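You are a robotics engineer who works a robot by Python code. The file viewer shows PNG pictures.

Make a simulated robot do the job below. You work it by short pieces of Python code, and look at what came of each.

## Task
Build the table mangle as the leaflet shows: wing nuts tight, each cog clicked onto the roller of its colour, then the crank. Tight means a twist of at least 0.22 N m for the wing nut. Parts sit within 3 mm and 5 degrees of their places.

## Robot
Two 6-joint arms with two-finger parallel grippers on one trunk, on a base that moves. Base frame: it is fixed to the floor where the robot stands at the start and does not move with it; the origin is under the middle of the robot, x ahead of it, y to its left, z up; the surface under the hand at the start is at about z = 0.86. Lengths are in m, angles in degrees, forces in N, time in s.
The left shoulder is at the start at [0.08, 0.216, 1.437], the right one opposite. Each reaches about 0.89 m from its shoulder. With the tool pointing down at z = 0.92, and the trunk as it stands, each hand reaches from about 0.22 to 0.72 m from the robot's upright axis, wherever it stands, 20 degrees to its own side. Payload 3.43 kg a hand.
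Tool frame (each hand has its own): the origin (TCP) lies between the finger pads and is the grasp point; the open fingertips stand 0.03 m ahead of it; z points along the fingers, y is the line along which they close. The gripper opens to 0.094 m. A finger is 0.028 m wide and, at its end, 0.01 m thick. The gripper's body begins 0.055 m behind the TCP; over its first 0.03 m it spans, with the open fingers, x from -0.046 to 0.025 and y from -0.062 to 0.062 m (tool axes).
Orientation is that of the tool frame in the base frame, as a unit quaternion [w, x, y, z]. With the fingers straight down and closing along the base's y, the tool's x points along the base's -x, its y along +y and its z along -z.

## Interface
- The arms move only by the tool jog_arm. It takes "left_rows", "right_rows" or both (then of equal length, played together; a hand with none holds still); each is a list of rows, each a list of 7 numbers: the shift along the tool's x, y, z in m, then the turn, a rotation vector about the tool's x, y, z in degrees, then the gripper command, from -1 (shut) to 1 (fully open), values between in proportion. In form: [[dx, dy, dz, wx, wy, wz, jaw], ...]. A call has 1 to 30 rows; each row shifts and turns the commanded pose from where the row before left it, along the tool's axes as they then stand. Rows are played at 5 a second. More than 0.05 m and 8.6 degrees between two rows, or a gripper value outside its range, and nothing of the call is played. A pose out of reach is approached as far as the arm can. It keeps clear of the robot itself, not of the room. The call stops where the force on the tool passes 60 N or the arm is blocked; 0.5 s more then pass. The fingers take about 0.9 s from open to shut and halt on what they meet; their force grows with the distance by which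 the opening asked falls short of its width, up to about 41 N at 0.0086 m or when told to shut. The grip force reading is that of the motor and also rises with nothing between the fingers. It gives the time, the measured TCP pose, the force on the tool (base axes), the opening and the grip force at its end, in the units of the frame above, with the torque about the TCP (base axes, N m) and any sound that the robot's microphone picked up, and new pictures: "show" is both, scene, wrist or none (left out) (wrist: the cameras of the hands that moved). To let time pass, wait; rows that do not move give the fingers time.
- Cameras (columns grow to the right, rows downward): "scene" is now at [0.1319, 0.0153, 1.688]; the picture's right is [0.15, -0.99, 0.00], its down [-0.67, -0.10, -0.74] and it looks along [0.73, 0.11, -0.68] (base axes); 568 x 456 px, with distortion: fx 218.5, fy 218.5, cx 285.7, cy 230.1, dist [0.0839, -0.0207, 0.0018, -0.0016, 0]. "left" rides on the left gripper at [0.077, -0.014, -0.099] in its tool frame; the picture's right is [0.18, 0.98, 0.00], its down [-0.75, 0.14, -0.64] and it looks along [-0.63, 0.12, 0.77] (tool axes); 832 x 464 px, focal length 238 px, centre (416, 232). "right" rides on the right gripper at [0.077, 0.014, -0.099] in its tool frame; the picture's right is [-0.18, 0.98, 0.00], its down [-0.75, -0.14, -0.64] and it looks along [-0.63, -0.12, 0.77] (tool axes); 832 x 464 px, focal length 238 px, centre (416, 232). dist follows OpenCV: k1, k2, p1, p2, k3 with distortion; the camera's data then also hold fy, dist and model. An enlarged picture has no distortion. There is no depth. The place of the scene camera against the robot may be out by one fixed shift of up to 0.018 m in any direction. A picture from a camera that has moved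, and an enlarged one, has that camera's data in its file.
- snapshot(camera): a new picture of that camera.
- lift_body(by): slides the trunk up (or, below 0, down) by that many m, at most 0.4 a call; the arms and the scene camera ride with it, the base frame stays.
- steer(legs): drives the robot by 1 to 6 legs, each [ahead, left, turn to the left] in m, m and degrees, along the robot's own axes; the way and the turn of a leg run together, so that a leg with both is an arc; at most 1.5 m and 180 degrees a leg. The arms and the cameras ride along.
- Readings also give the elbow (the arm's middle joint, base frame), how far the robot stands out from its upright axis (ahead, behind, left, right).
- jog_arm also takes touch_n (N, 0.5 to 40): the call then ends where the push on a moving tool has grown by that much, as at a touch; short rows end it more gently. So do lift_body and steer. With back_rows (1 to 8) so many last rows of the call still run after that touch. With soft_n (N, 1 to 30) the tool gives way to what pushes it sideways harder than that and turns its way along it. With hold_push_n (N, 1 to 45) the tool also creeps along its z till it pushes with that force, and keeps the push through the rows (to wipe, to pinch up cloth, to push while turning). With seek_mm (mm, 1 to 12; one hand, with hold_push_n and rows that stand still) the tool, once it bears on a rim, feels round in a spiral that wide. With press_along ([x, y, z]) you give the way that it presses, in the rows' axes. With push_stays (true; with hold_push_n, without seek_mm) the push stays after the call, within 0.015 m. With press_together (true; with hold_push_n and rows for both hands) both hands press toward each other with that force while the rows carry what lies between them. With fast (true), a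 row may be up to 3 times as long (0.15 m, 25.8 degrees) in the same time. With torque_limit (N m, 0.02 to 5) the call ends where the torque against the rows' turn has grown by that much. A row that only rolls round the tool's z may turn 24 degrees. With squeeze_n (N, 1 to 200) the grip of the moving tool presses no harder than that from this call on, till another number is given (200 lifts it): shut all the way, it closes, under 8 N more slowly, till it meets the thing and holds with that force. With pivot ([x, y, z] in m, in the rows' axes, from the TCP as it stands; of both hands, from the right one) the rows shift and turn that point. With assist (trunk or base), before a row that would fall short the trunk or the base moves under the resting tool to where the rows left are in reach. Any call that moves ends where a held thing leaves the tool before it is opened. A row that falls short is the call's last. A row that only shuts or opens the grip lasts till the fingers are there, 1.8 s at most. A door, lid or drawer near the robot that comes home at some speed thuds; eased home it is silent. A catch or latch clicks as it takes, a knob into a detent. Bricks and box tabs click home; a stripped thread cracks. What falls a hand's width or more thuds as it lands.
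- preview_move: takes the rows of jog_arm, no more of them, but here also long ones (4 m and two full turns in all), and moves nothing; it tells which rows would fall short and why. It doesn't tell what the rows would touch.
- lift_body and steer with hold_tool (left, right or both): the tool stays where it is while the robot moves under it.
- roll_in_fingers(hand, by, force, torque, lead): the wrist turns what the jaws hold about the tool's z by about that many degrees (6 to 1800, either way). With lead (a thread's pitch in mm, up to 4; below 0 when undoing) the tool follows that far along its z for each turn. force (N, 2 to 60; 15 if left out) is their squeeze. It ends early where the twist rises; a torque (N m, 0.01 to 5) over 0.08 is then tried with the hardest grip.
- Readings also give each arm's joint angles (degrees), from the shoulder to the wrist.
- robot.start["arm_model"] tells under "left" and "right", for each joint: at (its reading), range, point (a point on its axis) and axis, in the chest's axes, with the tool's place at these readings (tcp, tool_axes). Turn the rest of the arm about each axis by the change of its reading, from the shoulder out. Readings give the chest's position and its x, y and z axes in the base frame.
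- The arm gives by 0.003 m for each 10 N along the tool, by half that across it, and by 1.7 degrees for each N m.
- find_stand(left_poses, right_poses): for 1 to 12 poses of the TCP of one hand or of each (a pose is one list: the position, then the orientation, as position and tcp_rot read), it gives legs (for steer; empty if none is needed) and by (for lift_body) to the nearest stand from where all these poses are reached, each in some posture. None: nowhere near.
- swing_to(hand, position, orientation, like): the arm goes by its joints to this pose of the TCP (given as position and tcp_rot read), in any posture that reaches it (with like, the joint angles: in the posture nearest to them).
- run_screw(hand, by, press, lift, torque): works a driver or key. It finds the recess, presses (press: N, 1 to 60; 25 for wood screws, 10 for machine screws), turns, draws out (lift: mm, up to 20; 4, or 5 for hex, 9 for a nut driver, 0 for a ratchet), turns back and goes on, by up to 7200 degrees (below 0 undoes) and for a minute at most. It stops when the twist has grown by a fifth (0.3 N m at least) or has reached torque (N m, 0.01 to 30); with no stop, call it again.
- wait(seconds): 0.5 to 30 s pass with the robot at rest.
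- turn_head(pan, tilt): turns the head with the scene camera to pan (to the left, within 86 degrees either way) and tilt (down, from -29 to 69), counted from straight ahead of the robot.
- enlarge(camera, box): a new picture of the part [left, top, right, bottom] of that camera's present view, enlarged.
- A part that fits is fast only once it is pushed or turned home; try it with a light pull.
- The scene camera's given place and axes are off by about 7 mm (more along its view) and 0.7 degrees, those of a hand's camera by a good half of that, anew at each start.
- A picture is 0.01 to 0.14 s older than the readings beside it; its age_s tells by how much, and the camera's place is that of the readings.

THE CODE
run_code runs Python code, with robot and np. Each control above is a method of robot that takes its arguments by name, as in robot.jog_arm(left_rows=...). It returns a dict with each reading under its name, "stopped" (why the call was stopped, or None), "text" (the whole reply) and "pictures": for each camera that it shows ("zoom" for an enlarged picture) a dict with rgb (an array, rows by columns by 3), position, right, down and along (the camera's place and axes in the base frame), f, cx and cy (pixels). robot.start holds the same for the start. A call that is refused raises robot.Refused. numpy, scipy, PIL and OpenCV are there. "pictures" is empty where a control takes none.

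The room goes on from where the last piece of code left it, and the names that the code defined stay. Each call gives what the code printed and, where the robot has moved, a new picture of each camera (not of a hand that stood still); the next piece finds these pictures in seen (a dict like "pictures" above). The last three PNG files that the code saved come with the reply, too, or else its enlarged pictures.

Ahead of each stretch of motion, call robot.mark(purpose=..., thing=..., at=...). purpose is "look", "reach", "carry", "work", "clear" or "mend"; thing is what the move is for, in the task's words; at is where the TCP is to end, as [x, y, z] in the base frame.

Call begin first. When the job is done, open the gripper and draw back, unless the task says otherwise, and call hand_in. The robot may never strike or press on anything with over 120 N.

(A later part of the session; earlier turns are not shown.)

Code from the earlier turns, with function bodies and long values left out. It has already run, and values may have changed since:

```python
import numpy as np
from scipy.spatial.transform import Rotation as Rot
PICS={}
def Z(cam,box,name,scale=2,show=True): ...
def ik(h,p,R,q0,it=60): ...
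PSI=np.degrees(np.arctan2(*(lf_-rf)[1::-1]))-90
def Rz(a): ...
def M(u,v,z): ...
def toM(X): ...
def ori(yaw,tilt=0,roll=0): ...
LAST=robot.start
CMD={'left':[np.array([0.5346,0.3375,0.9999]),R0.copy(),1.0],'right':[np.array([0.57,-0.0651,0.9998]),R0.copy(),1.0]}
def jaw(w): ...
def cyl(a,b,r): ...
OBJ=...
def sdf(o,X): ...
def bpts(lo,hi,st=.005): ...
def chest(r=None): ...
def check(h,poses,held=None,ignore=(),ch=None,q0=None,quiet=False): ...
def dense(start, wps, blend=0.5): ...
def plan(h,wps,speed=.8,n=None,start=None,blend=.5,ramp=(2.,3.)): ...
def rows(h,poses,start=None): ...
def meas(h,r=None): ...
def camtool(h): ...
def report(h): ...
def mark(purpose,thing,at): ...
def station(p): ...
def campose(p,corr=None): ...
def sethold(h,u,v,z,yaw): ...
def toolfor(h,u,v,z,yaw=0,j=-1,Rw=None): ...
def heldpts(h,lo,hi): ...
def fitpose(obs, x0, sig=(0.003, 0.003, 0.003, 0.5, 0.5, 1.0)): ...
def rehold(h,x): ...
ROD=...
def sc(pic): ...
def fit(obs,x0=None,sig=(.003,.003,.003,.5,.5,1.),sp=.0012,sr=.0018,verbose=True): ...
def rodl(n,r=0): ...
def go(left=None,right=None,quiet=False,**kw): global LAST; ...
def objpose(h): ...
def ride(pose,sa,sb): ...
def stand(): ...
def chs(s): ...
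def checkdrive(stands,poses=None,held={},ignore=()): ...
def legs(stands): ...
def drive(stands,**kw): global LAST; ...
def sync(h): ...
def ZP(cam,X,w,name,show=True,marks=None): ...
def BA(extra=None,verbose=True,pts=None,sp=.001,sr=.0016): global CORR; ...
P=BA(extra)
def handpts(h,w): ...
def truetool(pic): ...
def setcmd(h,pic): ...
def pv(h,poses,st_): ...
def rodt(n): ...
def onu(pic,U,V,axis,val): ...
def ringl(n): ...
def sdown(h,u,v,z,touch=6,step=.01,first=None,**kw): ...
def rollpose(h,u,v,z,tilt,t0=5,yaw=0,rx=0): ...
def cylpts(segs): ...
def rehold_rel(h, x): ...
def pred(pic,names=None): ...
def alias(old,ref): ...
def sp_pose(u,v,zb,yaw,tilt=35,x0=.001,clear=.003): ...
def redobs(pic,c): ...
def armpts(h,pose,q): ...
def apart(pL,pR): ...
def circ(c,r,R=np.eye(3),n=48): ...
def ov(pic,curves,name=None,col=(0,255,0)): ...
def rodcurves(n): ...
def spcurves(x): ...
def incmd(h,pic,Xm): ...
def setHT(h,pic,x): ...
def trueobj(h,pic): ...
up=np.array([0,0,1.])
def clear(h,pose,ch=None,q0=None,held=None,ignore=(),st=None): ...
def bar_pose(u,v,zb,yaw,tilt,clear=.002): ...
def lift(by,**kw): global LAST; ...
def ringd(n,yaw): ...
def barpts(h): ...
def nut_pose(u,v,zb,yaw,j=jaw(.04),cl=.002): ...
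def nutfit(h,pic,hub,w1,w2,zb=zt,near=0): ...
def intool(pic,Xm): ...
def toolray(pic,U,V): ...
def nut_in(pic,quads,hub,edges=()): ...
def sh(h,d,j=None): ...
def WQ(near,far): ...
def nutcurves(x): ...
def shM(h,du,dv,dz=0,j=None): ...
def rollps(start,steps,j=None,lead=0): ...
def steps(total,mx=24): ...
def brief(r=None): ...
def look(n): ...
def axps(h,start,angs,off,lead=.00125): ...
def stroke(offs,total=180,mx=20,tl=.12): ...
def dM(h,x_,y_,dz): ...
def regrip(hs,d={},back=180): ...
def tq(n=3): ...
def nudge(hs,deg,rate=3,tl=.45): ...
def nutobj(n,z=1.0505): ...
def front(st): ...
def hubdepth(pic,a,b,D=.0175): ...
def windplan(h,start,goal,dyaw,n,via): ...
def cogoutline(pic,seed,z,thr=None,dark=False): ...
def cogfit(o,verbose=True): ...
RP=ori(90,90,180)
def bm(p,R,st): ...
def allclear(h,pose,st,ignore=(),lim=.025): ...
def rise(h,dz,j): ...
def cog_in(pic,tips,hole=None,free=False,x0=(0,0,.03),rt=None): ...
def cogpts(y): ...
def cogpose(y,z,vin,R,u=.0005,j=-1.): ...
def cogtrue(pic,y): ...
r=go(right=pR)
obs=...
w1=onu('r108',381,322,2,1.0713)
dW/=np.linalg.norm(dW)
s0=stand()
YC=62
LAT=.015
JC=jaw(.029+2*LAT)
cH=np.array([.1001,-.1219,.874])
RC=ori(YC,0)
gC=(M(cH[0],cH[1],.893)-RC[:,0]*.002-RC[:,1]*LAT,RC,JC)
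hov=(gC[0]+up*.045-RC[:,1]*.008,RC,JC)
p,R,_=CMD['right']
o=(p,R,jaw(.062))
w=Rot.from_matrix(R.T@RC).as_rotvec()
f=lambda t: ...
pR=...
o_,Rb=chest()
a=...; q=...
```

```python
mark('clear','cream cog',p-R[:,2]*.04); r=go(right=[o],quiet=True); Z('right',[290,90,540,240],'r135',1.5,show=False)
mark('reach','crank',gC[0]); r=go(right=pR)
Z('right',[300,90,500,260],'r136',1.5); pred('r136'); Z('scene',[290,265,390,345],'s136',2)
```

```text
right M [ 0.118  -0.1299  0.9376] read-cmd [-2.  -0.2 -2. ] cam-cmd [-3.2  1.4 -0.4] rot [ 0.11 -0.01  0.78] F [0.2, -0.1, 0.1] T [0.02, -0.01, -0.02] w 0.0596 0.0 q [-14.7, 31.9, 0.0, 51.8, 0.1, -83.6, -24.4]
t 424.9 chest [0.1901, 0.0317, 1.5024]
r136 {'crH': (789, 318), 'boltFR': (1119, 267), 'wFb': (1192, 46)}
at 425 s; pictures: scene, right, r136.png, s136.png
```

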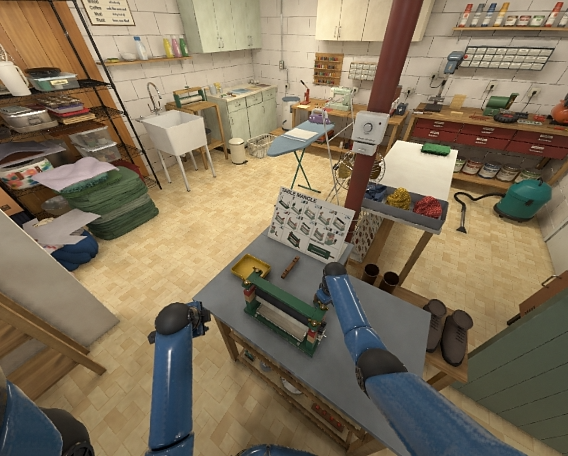

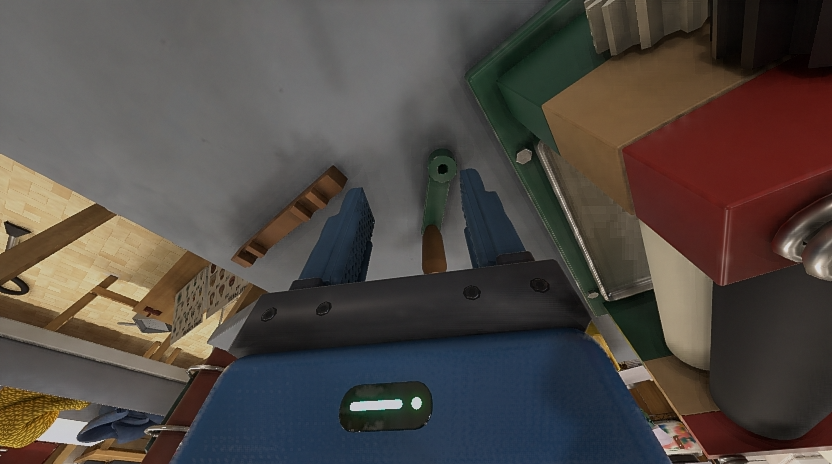

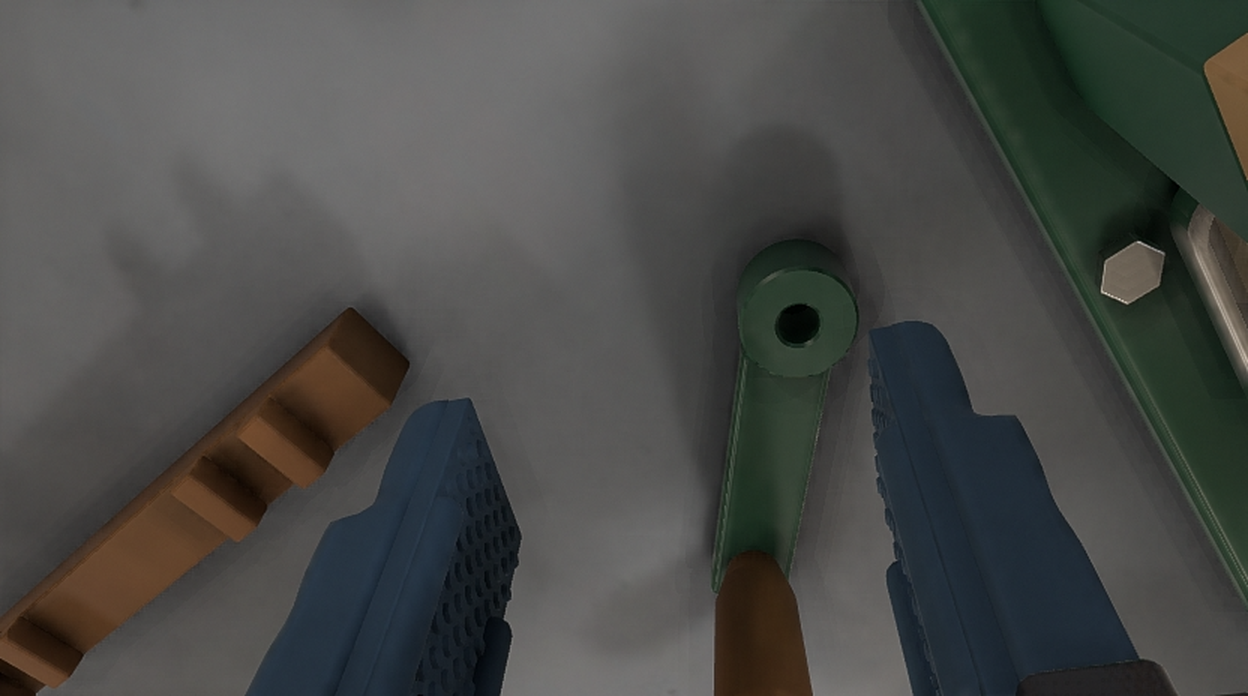

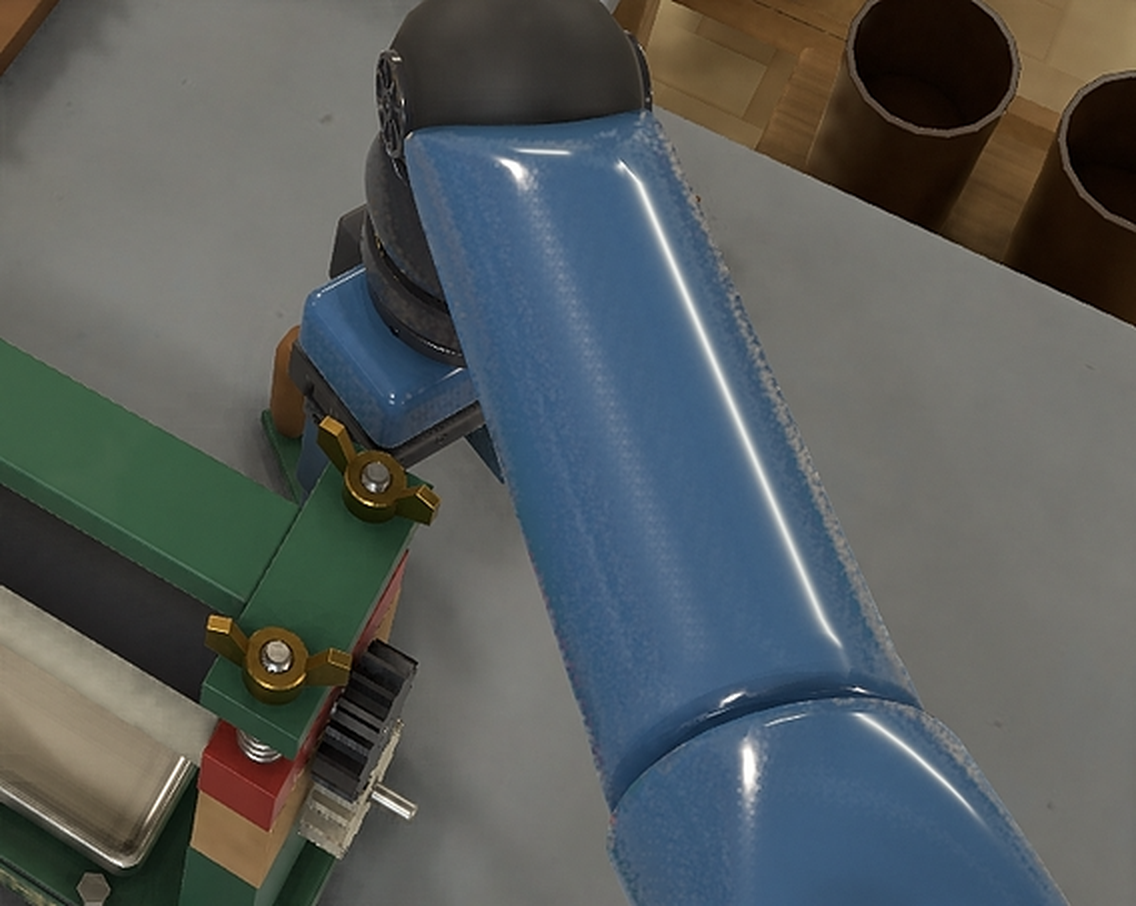

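```python
Z('right',[590,120,790,300],'r137',1.5); pred('r137',['rF','rFb','wFt','rRc2'])
P['crH']=M(*cH)
x=fit([('P','crH','r136',798,324),('P','boltFR','r136',1133,272),('P','wFb','r136',1205,67,.4)],sp=.005,sr=.002)
print(intool('r136',cH)*1e3, toM(truetool('r136')[0]))
tgt=incmd('right','r136',toM(gC[0])); print(tgt,toM(gC[0]))
for q in((229,352),(591,320),(263,292),(555,260)):
    PICS['tmp']=dict(seen['right']); PICS['tmp']['cam']='right'
    t,d=toolray('tmp',q[0]*sc('tmp'),q[1]*sc('tmp')); print(q,np.round((t+d*(.025-t[0])/d[0])*1e3,1))
```

```text
r137 {'rF': (831, 313), 'rFb': (425, 95), 'wFt': (400, 93), 'rRc2': (803, 632)}
pose [0. 0. 0. 0. 0. 0.] sd [3. 3. 3.] [0.5 0.5 1. ]
 res [-0.5 -0.2  1.4  0.3 -2.1 -0.3]
  right [ 0.6 -1.8 -0.8] [ 0.01 -0.07 -0.04]
[ 0.1823 21.2486 62.9274] [ 0.119  -0.1316  0.9369]
[ 0.1166 -0.1265  0.8941] [ 0.1143 -0.1272  0.893 ]
(229, 352) [ 25.  -43.9 -73.8]
(591, 320) [ 25.   44.9 -73.9]
(263, 292) [ 25.  -44.4 -54.8]
(555, 260) [ 25.  45. -56.]
at 425 s; pictures: r137.png
```

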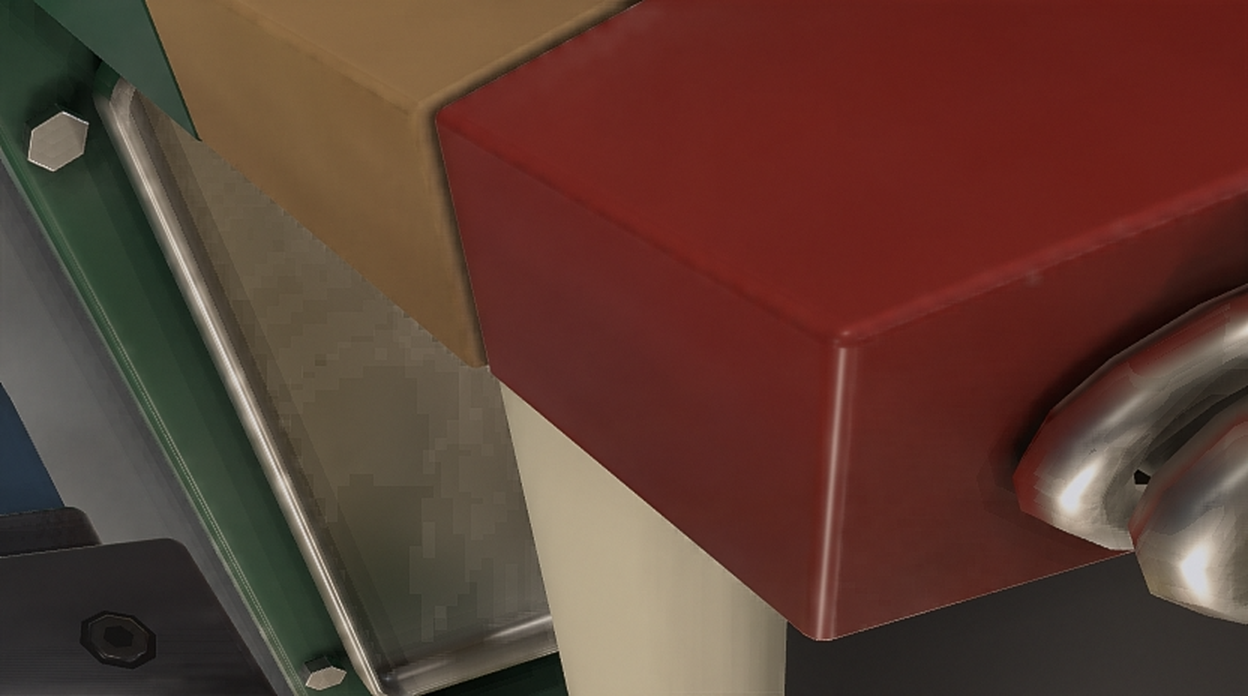

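```python
g=(M(*tgt)+up*.0005,RC,JC)
pR=plan('right',[(g[0]+up*.025,RC,JC),g],n=6)
r=go(right=pR,touch_n=5); Z('right',[340,140,500,270],'r138',1.5); pred('r138')
```

```text
right M [ 0.1134 -0.126   0.894 ] read-cmd [-2.9  1.8 -1.7] cam-cmd [-3.2  0.9 -0.6] rot [0.17 0.08 0.71] F [-0.2, 0.3, 0.1] T [0.0, 0.0, 0.02] w 0.0596 0.0 q [-15.5, 35.8, 0.0, 36.5, 0.2, -72.3, -23.5]
t 427.2 chest [0.1903, 0.0318, 1.5024]
r138 {'crH': (707, 317)}
at 427 s; pictures: scene, right, r138.png
```

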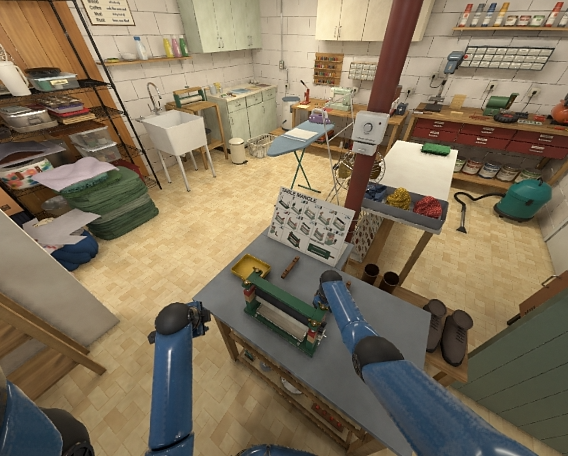

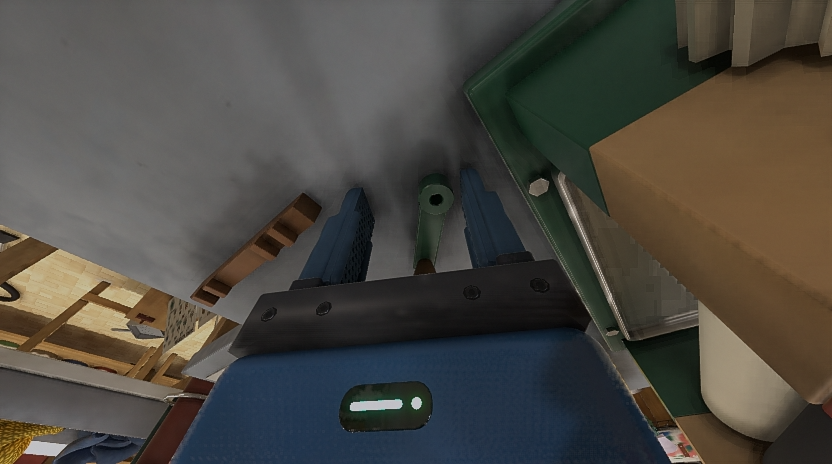

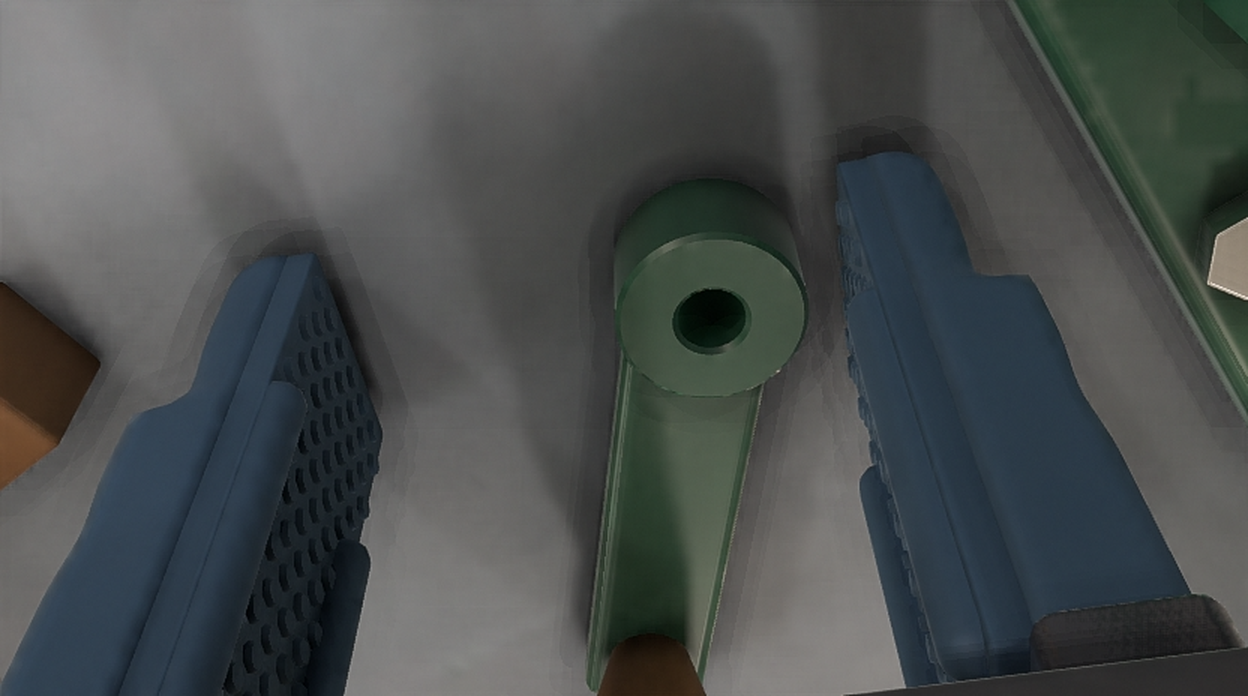

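```python
t,d=toolray('r138',711,320); print(np.round((t+d*(.02-t[2])/d[2])*1e3,1), hubdepth('r138',(615,316),(808,316),.0215)*1e3)
p,R,_=CMD['right']
r=go(right=[(p,R,jaw(w_)) for w_ in(.052,.044,.036,.028)]+[(p,R,-1)]); Z('right',[340,150,490,275],'r139',1.5)
```

```text
[ 2. 14. 20.] [ 2.084  14.0096 20.7675]
right M [ 0.1112 -0.1255  0.893 ] read-cmd [-5.1  0.8 -1.5] cam-cmd [-5.3  1.6 -1.6] rot [0.15 0.09 0.76] F [0.1, 0.0, 0.2] T [0.01, 0.01, -0.01] w 0.0207 41.2 q [-15.5, 35.7, 0.0, 36.8, 0.2, -72.5, -23.5]
t 429.7 chest [0.1903, 0.0318, 1.5024]
at 430 s; pictures: scene, right, r139.png
```

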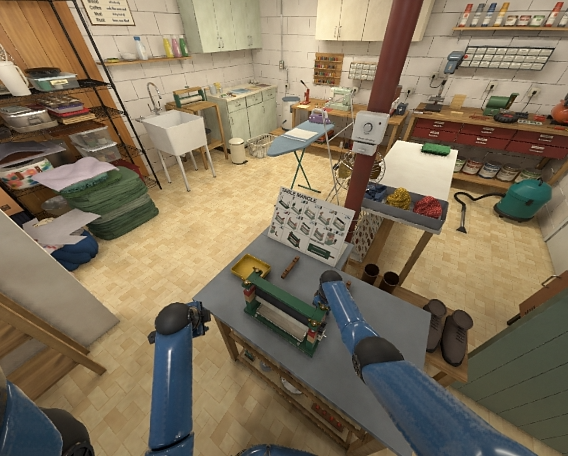

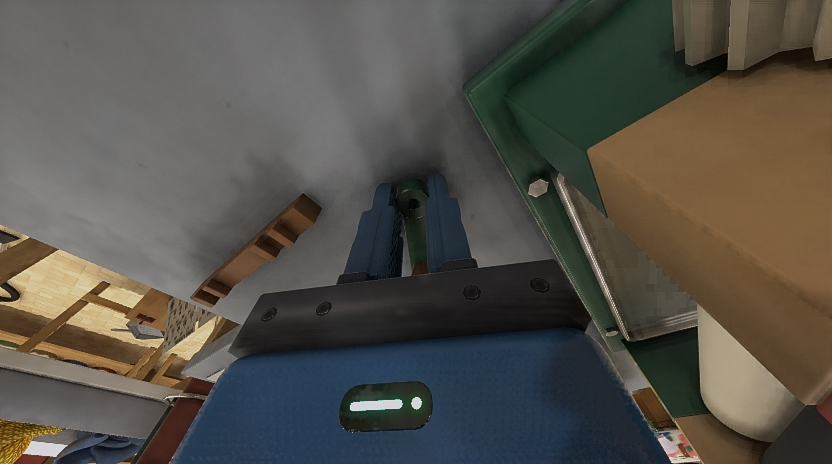

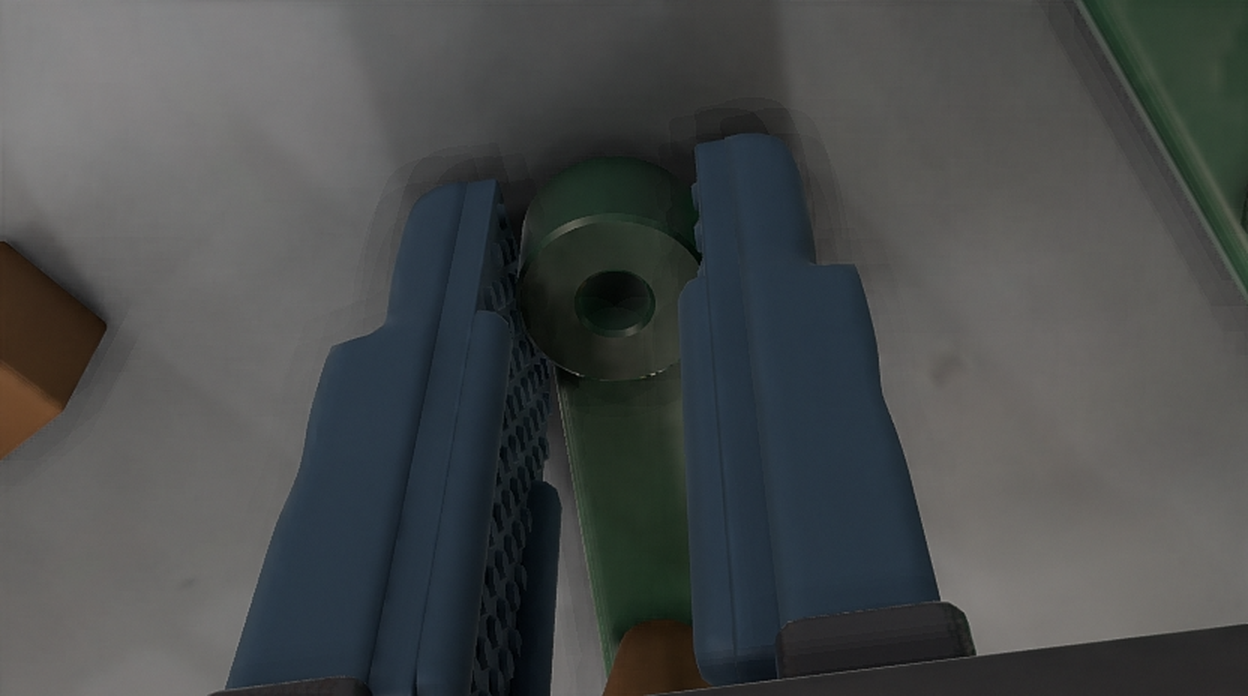

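```python
def atz(pic,q,z): t,d=toolray(pic,*q); return t+d*(z-t[2])/d[2]
for z in(.019,.020,.021): print(np.round(atz('r139',(615,303),z)*1e3,2))
e1,e2=atz('r139',(557,380),.027),atz('r139',(612,670),.027); print(e1*1e3,e2*1e3); aC=np.degrees(np.arctan2(e2[1]-e1[1],-(e2[0]-e1[0]))); print('arm off',aC)
yC=np.r_[atz('r139',(615,303),.0198),0]
OBJ.pop('crank'); 
def crankpts(y):
    X=np.r_[bpts([-.073,-.009,.007],[0,.009,.014],.006),np.concatenate([circ([0,0,z],.011,n=9) for z in(0,.014)]),np.concatenate([circ([-.063,0,z],.01,n=9) for z in np.linspace(-.052,.007,6)])]
    return X@Rz(-aC).T+y[:3]
RK=RP@Rz(aC); pre=cogpose(yC,.9475,-.212,RK,u=.0025)
p,R,_=CMD['right']; w=Rot.from_matrix(R.T@RK).as_rotvec(); f=lambda t:R@Rot.from_rotvec(w*t).as_matrix()
pR=plan('right',[(p+up*.045-R[:,1]*.008,R,-1),(M(.135,-.19,.97),f(.2),-1),(M(.07,-.25,.972),f(.65),-1),pre],speed=.92)
check('right',pR,held=crankpts(yC)); print(robot.preview_move(right_rows=rows('right',pR))['text'][:200])
check('right',pR[3:],held=crankpts(yC),q0=[-15,32,0,51,0,-84,-24])
```

```text
[ 1.92  0.03 19.  ]
[ 1.28 -0.1  20.  ]
[ 0.64 -0.24 21.  ]
[-12.7612  -9.9918  27.    ] [-65.6048 -13.4749  27.    ]
arm off -3.771018001524678
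right rows 24 min margin (11, 14, [16.0, 27.0, 0.0, 42.0, 59.0, -104.0, 22.0]) end q [21.0, 2.0, 0.0, 57.0, 91.0, -88.0, 55.0] | near: {'held-table': (12, 0), 'fore-shoes': (12, 20), 'body-rR': (13, 0), 'body-wR': (14, 0), 'body-barR': (14, 0), 'fing-table': (15, 0), 'wrist-shoes': (15, 20), 'cam-barR': (19, 0)}
every row is in reach
right rows 21 min margin (11, 11, [16.0, 27.0, 0.0, 42.0, 59.0, -104.0, 22.0]) end q [21.0, 2.0, 0.0, 57.0, 91.0, -88.0, 55.0] | near: {'fore-shoes': (12, 17), 'held-table': (15, 20), 'wrist-shoes': (15, 17)}
at 430 s; pictures: scene
```

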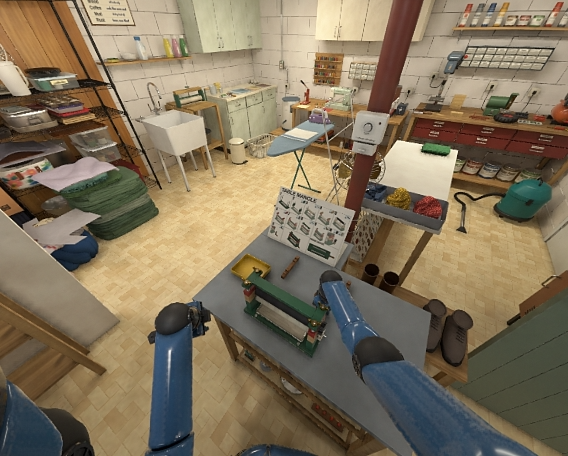

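```python
pre=cogpose(yC,.9475,-.208,RK,u=.0025)
pR=plan('right',[(p+up*.045-R[:,1]*.008,R,-1),(M(.135,-.19,.97),f(.2),-1),(M(.065,-.24,.972),f(.65),-1),pre],speed=.92)
check('right',pR[2:],held=crankpts(yC),q0=[-15,32,0,51,0,-84,-24])
mark('carry','crank',pre[0]); r=go(right=pR)
Z('right',[340,150,490,275],'r140',1.5); Z('right',[290,40,540,200],'r141',1.5); pred('r141',['rF','rN','rFb','rNb','wFb','wNb','wFt'])
```

```text
right rows 22 min margin (11, 10, [12.0, 31.0, 0.0, 41.0, 50.0, -104.0, 14.0]) end q [20.0, 2.0, 0.0, 57.0, 92.0, -87.0, 55.0] | near: {'held-table': (15, 21), 'fore-shoes': (17, 18)}
right M [ 0.002  -0.2436  0.942 ] read-cmd [-2.  -0.5 -3. ] cam-cmd [-0.8 -1.7 -4.1] rot [ 0.04 -0.1   0.84] F [0.1, 0.2, 0.0] T [-0.02, -0.01, 0.01] w 0.0207 41.2 q [20.6, 2.4, 0.0, 56.0, 91.3, -88.0, 54.5]
t 434.7 chest [0.1902, 0.0316, 1.5024]
r141 {'rF': (856, 47), 'rN': (277, 126), 'rFb': (853, 221), 'rNb': (325, 290), 'wFb': (851, 480), 'wNb': (394, 529), 'wFt': (859, 226)}
at 435 s; pictures: scene, right, r140.png, r141.png
```

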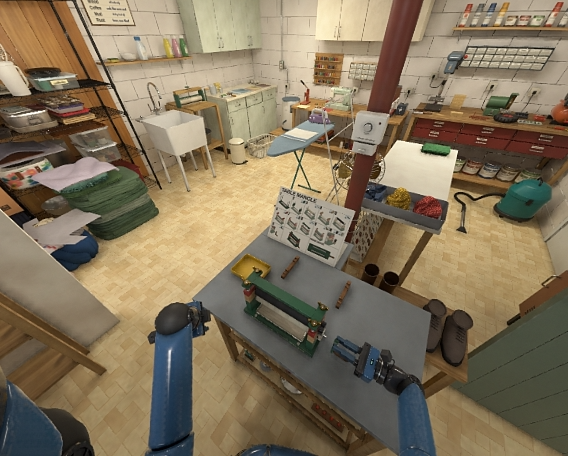

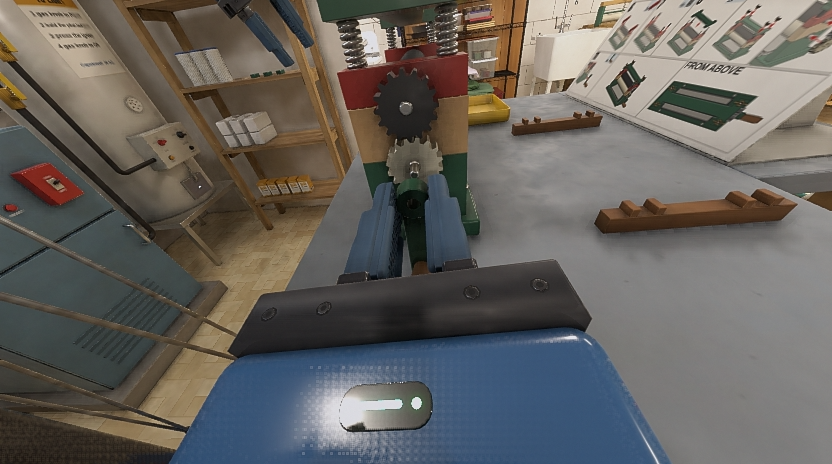

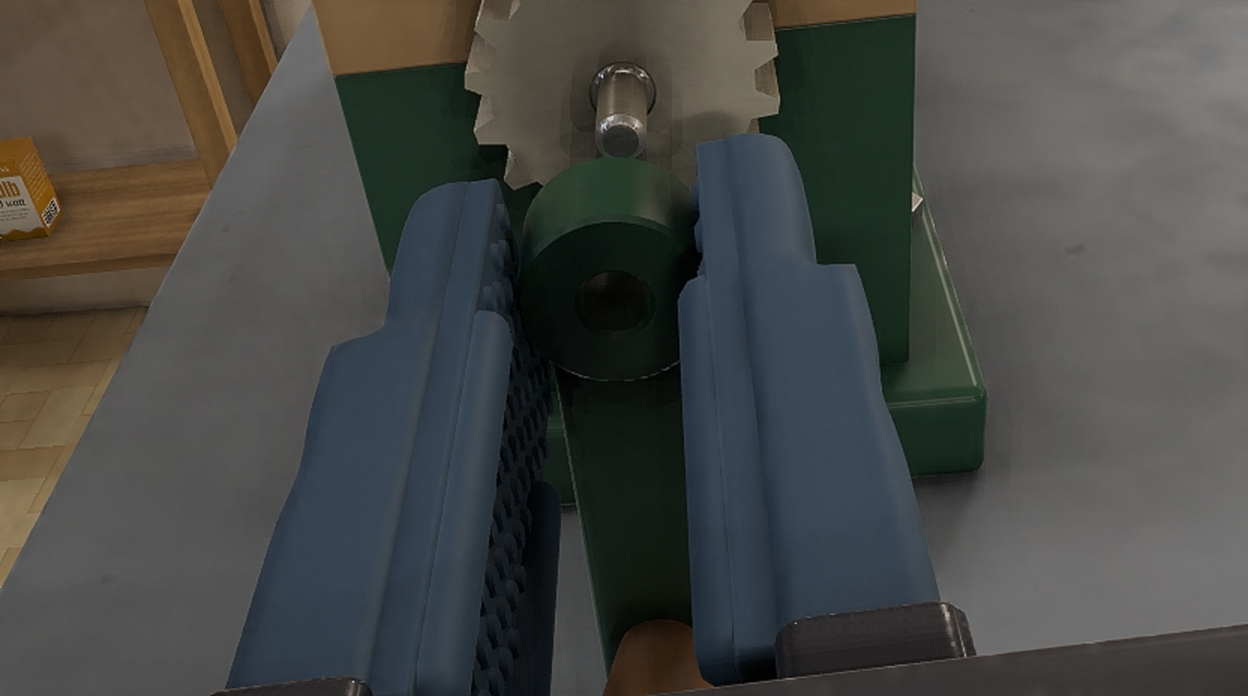

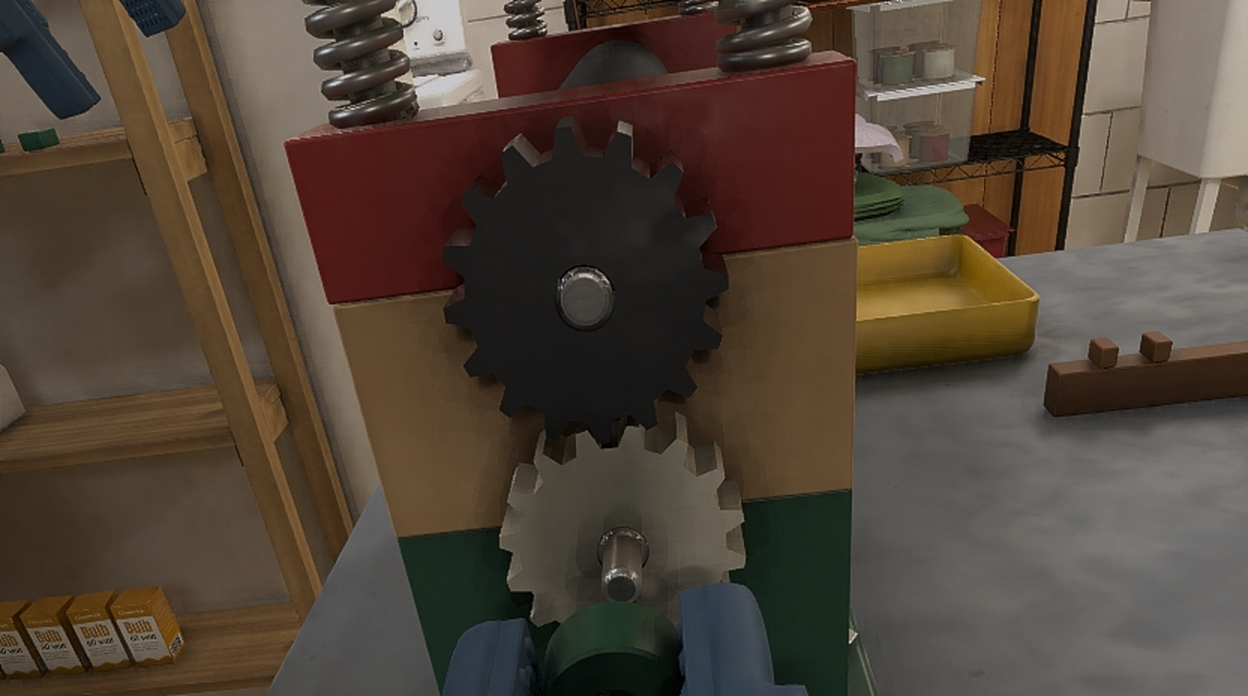

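```python
obs=[('P','rF','r141',855,59),('P','rN','r141',284,143),('P','rFb','r141',853,236),('P','rNb','r141',331,304),('P','wFb','r141',851,488),('P','wNb','r141',399,538)]
x=fit(obs,sp=.005,sr=.002); a,d=cogtrue('r141',yC)
tp=onu('r140',621,139,1,-.1825); print('tip',tp,'step',onu('r140',622,90,1,-.1675))
print('hub depth check',hubdepth('r138',(615,316),(808,316),.0215)*1e3, np.linalg.norm(atz('r139',(575,303),.0198)-atz('r139',(656,303),.0198)))
p,R,_=CMD['right']; Rn=Rz(-.5)@R; l=np.array([yC[0],yC[1],yC[2]+.014])
c=p+R@l+Rz(PSI)@np.array([tp[0]-a[0],-.186-a[1],tp[2]-a[2]]); g=(c-Rn@l,Rn,-1.); print(toM(g[0])-toM(p))
pR=plan('right',[g],n=5); r=go(right=pR,touch_n=5)
Z('right',[290,50,540,210],'r142',1.5); pred('r142',['rF','rN','rFb','rNb','wFb','wNb','wFt'])
```

```text
pose [0. 0. 0. 0. 0. 0.] sd [3. 3. 3.] [0.5 0.5 1. ]
 res [ 0.1  2.5 -0.1 -0.4  0.  -1.4 -0.1 -1.   0.3  0.4 -0.1 -0.1]
  right [-0.2 -0.9  2.1] [ 0.01  0.15 -0.01]
inner face centre [ 0.0011 -0.2107  0.9456] axis yaw 0.82 pitch 0.05
tip [ 0.0009 -0.1825  0.944 ] step [ 0.0008 -0.1675  0.9442]
hub depth check [ 2.084  14.0096 20.7675] 0.008812537868463696
[-0.0005  0.0247 -0.0015]
right M [-0.001  -0.2185  0.9428] read-cmd [-2.7 -0.4 -0.9] cam-cmd [-3.3 -1.1 -1.8] rot [-0.02 -0.07  0.83] F [0.3, -0.8, -1.1] T [-0.03, 0.02, 0.0] w 0.0207 41.0 q [15.9, 2.5, 0.0, 55.8, 94.0, -83.7, 54.1]
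t 436.2 chest [0.1902, 0.0318, 1.5024]
r142 {'rF': (903, 18), 'rN': (244, 108), 'rFb': (896, 213), 'rNb': (301, 290), 'wFb': (887, 494), 'wNb': (381, 548), 'wFt': (902, 218)}
at 436 s; pictures: scene, right, r142.png
```

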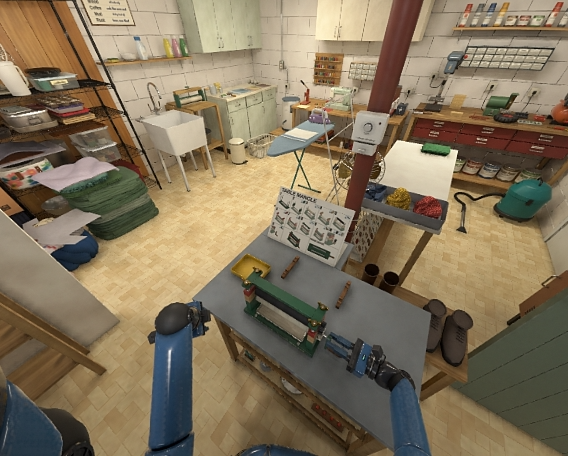

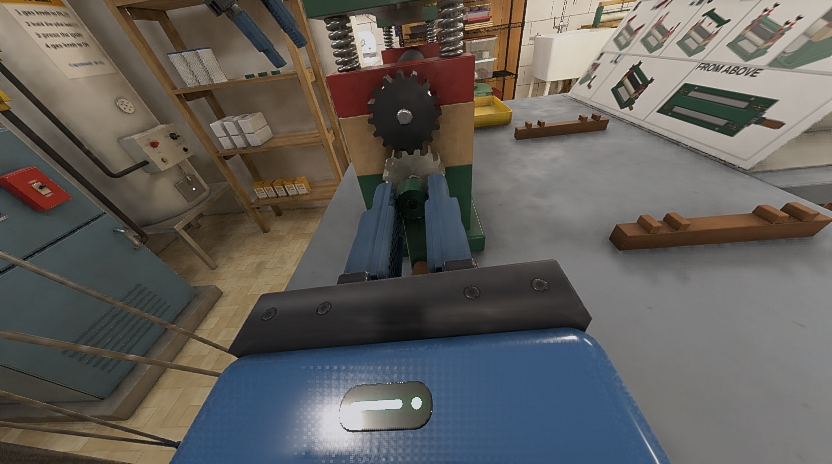

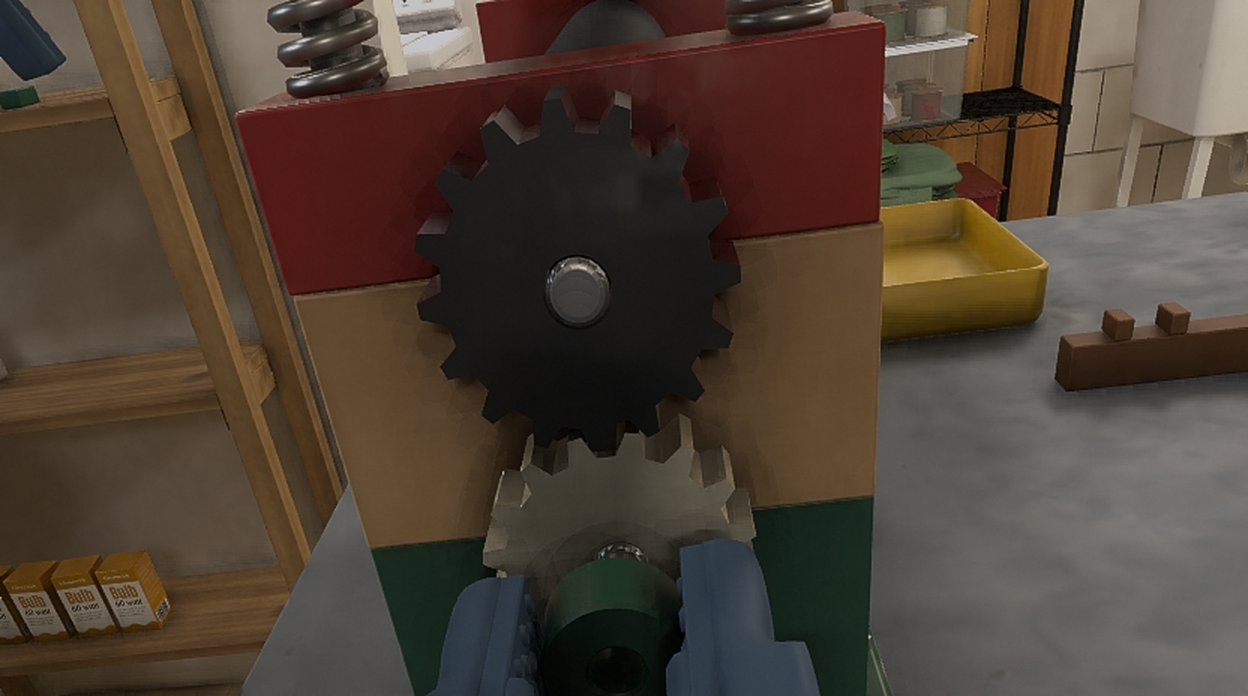

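```python
obs=[('P','rF','r142',885,21),('P','rN','r142',235,116),('P','rFb','r142',879,220),('P','rNb','r142',290,296),('P','wFb','r142',873,496),('P','wNb','r142',372,549)]
x=fit(obs,sp=.005,sr=.002); a,d=cogtrue('r142',yC)
du,dz=np.clip(np.array([.0009,.9442])-a[[0,2]],-.002,.002); L=-.170-a[1]; print(du,dz,L)
mark('work','crank',M(0,-.2,.944))
pR=[shM('right',du,L*t,dz) for t in(.04,.12,.25,.42,.6,.76,.9,1)]; pR+=[pR[-1]]*2
r=go(right=pR,touch_n=6); Z('right',[340,130,490,255],'r143',1.5)
```

```text
pose [0. 0. 0. 0. 0. 0.] sd [3. 3. 3.] [0.5 0.5 1. ]
 res [-0.   2.5 -1.  -0.5  0.3 -1.3  0.8 -1.   0.2 -0.3 -0.2  0.6]
  right [ 2.1 -1.3  0.6] [0.01 0.06 0.01]
inner face centre [ 0.0007 -0.1858  0.9449] axis yaw 0.34 pitch -0.01
0.00017383195945853394 -0.0006814255059913732 0.015826875600333773
right M [-0.0005 -0.2035  0.9437] read-cmd [-2.9 -1.6 -1.8] cam-cmd [-3.1 -1.9 -0.2] rot [ 0.11 -0.13  0.92] F [0.5, -0.3, 1.1] T [-0.02, 0.01, -0.04] w 0.0207 40.5 q [13.2, 3.1, 0.0, 54.8, 95.6, -81.4, 53.5]
t 438.3 chest [0.1901, 0.0317, 1.5025]
at 438 s; pictures: scene, right, r143.png
```

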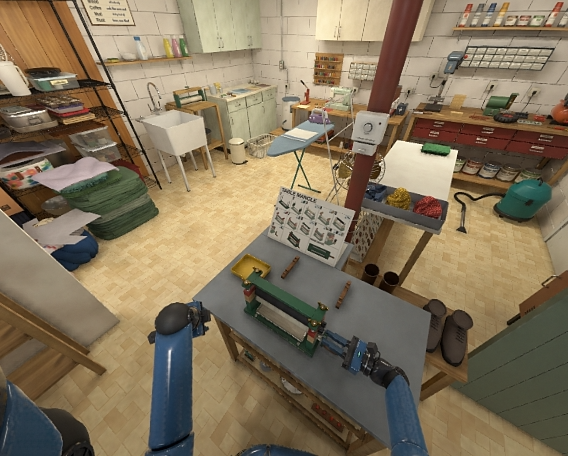

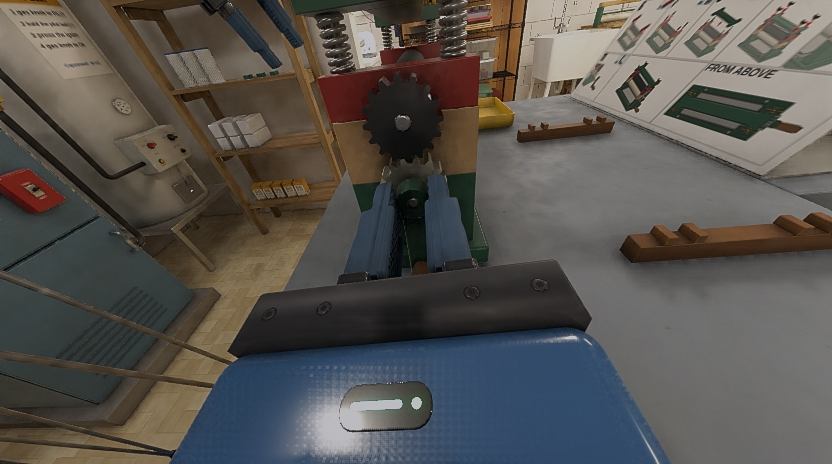

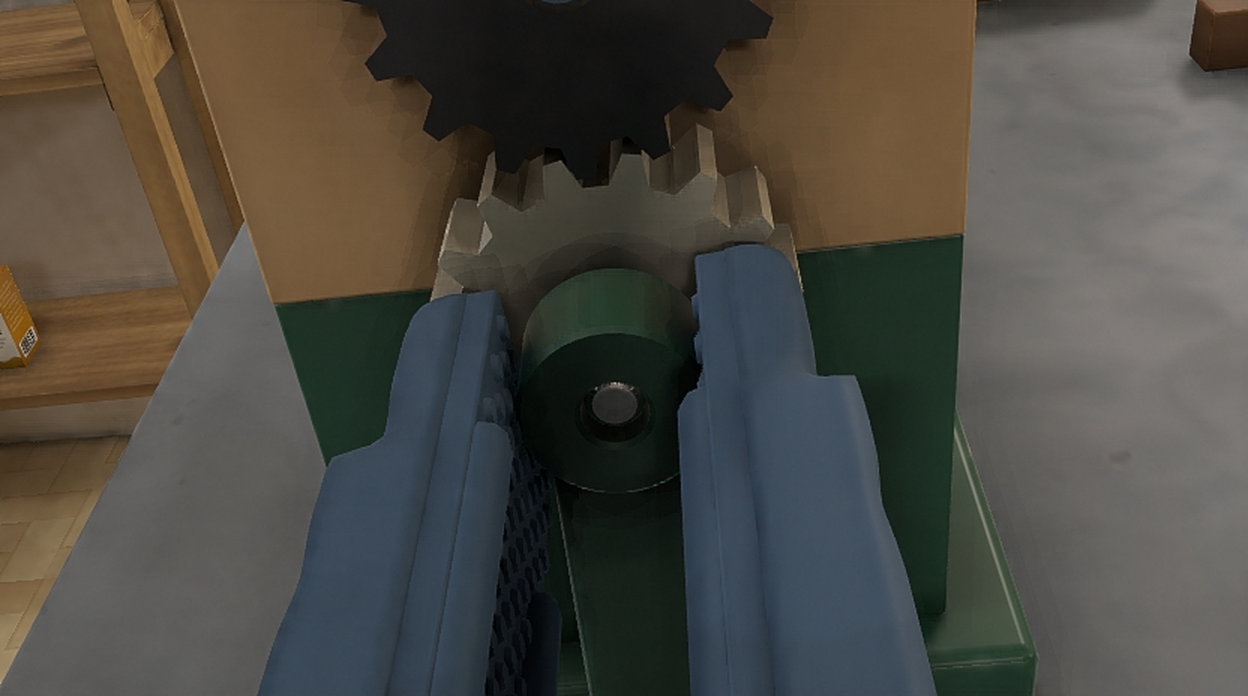

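```python
pR=[shM('right',0,v_,0) for v_ in np.arange(1,10)*.0012]
r=go(right=pR,touch_n=20); Z('right',[340,130,490,255],'r144',1.5)
```

```text
['heard: snap']
right M [-0.0004 -0.2012  0.9417] read-cmd [-3.7 -8.5 -2.1] cam-cmd [ -3.9 -10.4  -2.2] rot [ 0.17 -0.03  0.59] F [-3.4, -16.9, 2.6] T [-0.07, 0.02, 0.01] w 0.0207 40.7 q [12.2, 3.2, 0.0, 54.7, 96.1, -80.3, 53.6]
t 440.5 chest [0.1894, 0.0284, 1.5032]
at 441 s; pictures: scene, r144.png
```

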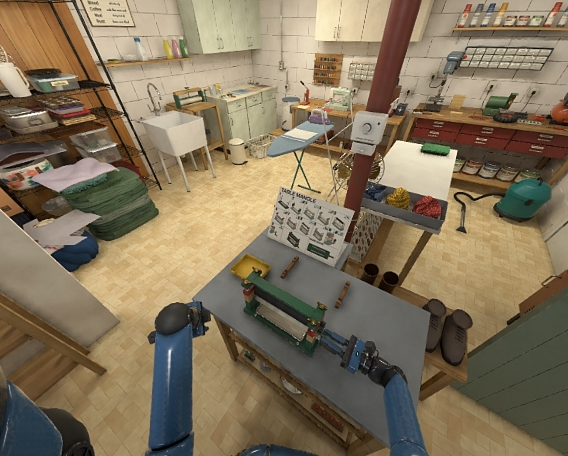

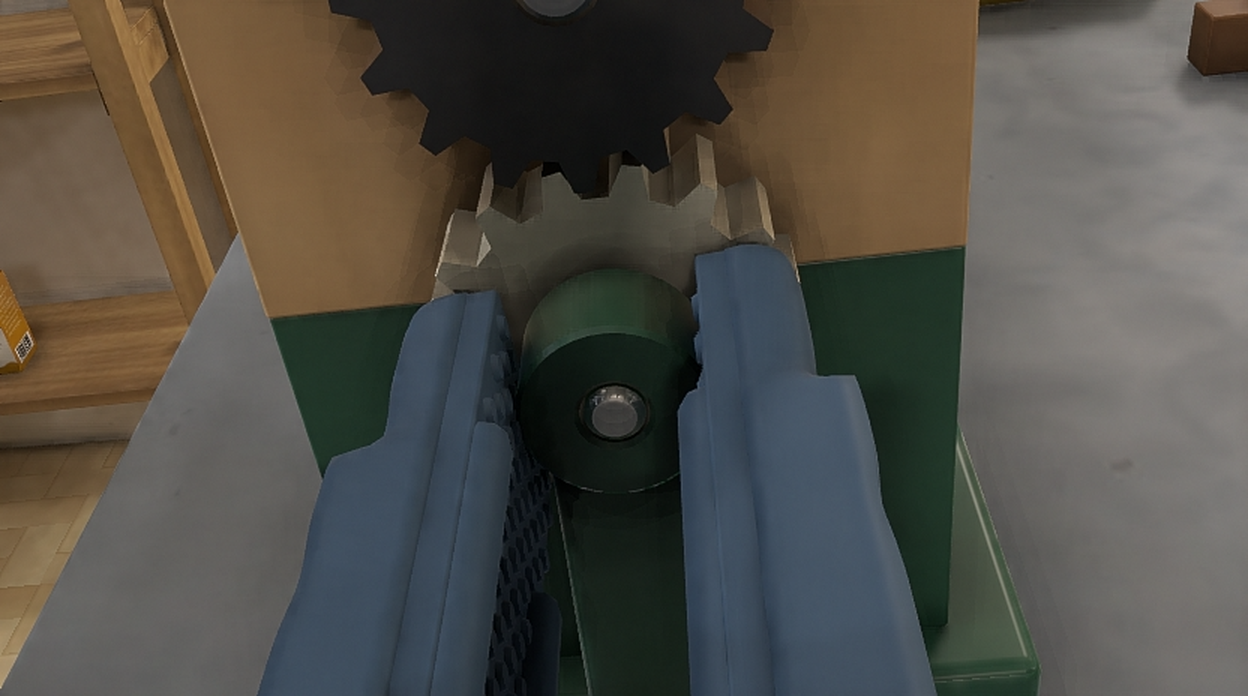

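```python
pR=[shM('right',0,-v_) for v_ in (.003,.007,.0105,.0128)]; pR+=[pR[-1]]*2
r=go(right=pR); print(r['right_mean force']); Z('right',[340,130,490,255],'r145',1.5)
```

```text
right M [ 0.0007 -0.2019  0.9424] read-cmd [-1.6  0.9 -0.5] cam-cmd [-1.5  1.5 -1.5] rot [ 0.08 -0.21  0.64] F [0.1, 6.8, 0.4] T [0.05, 0.01, -0.06] w 0.0207 40.5 q [13.1, 2.9, 0.0, 55.1, 95.8, -81.2, 53.6]
t 441.8 chest [0.1905, 0.0331, 1.501]
[0.97, 5.52, 0.99]
at 442 s; pictures: scene, left, r145.png
```

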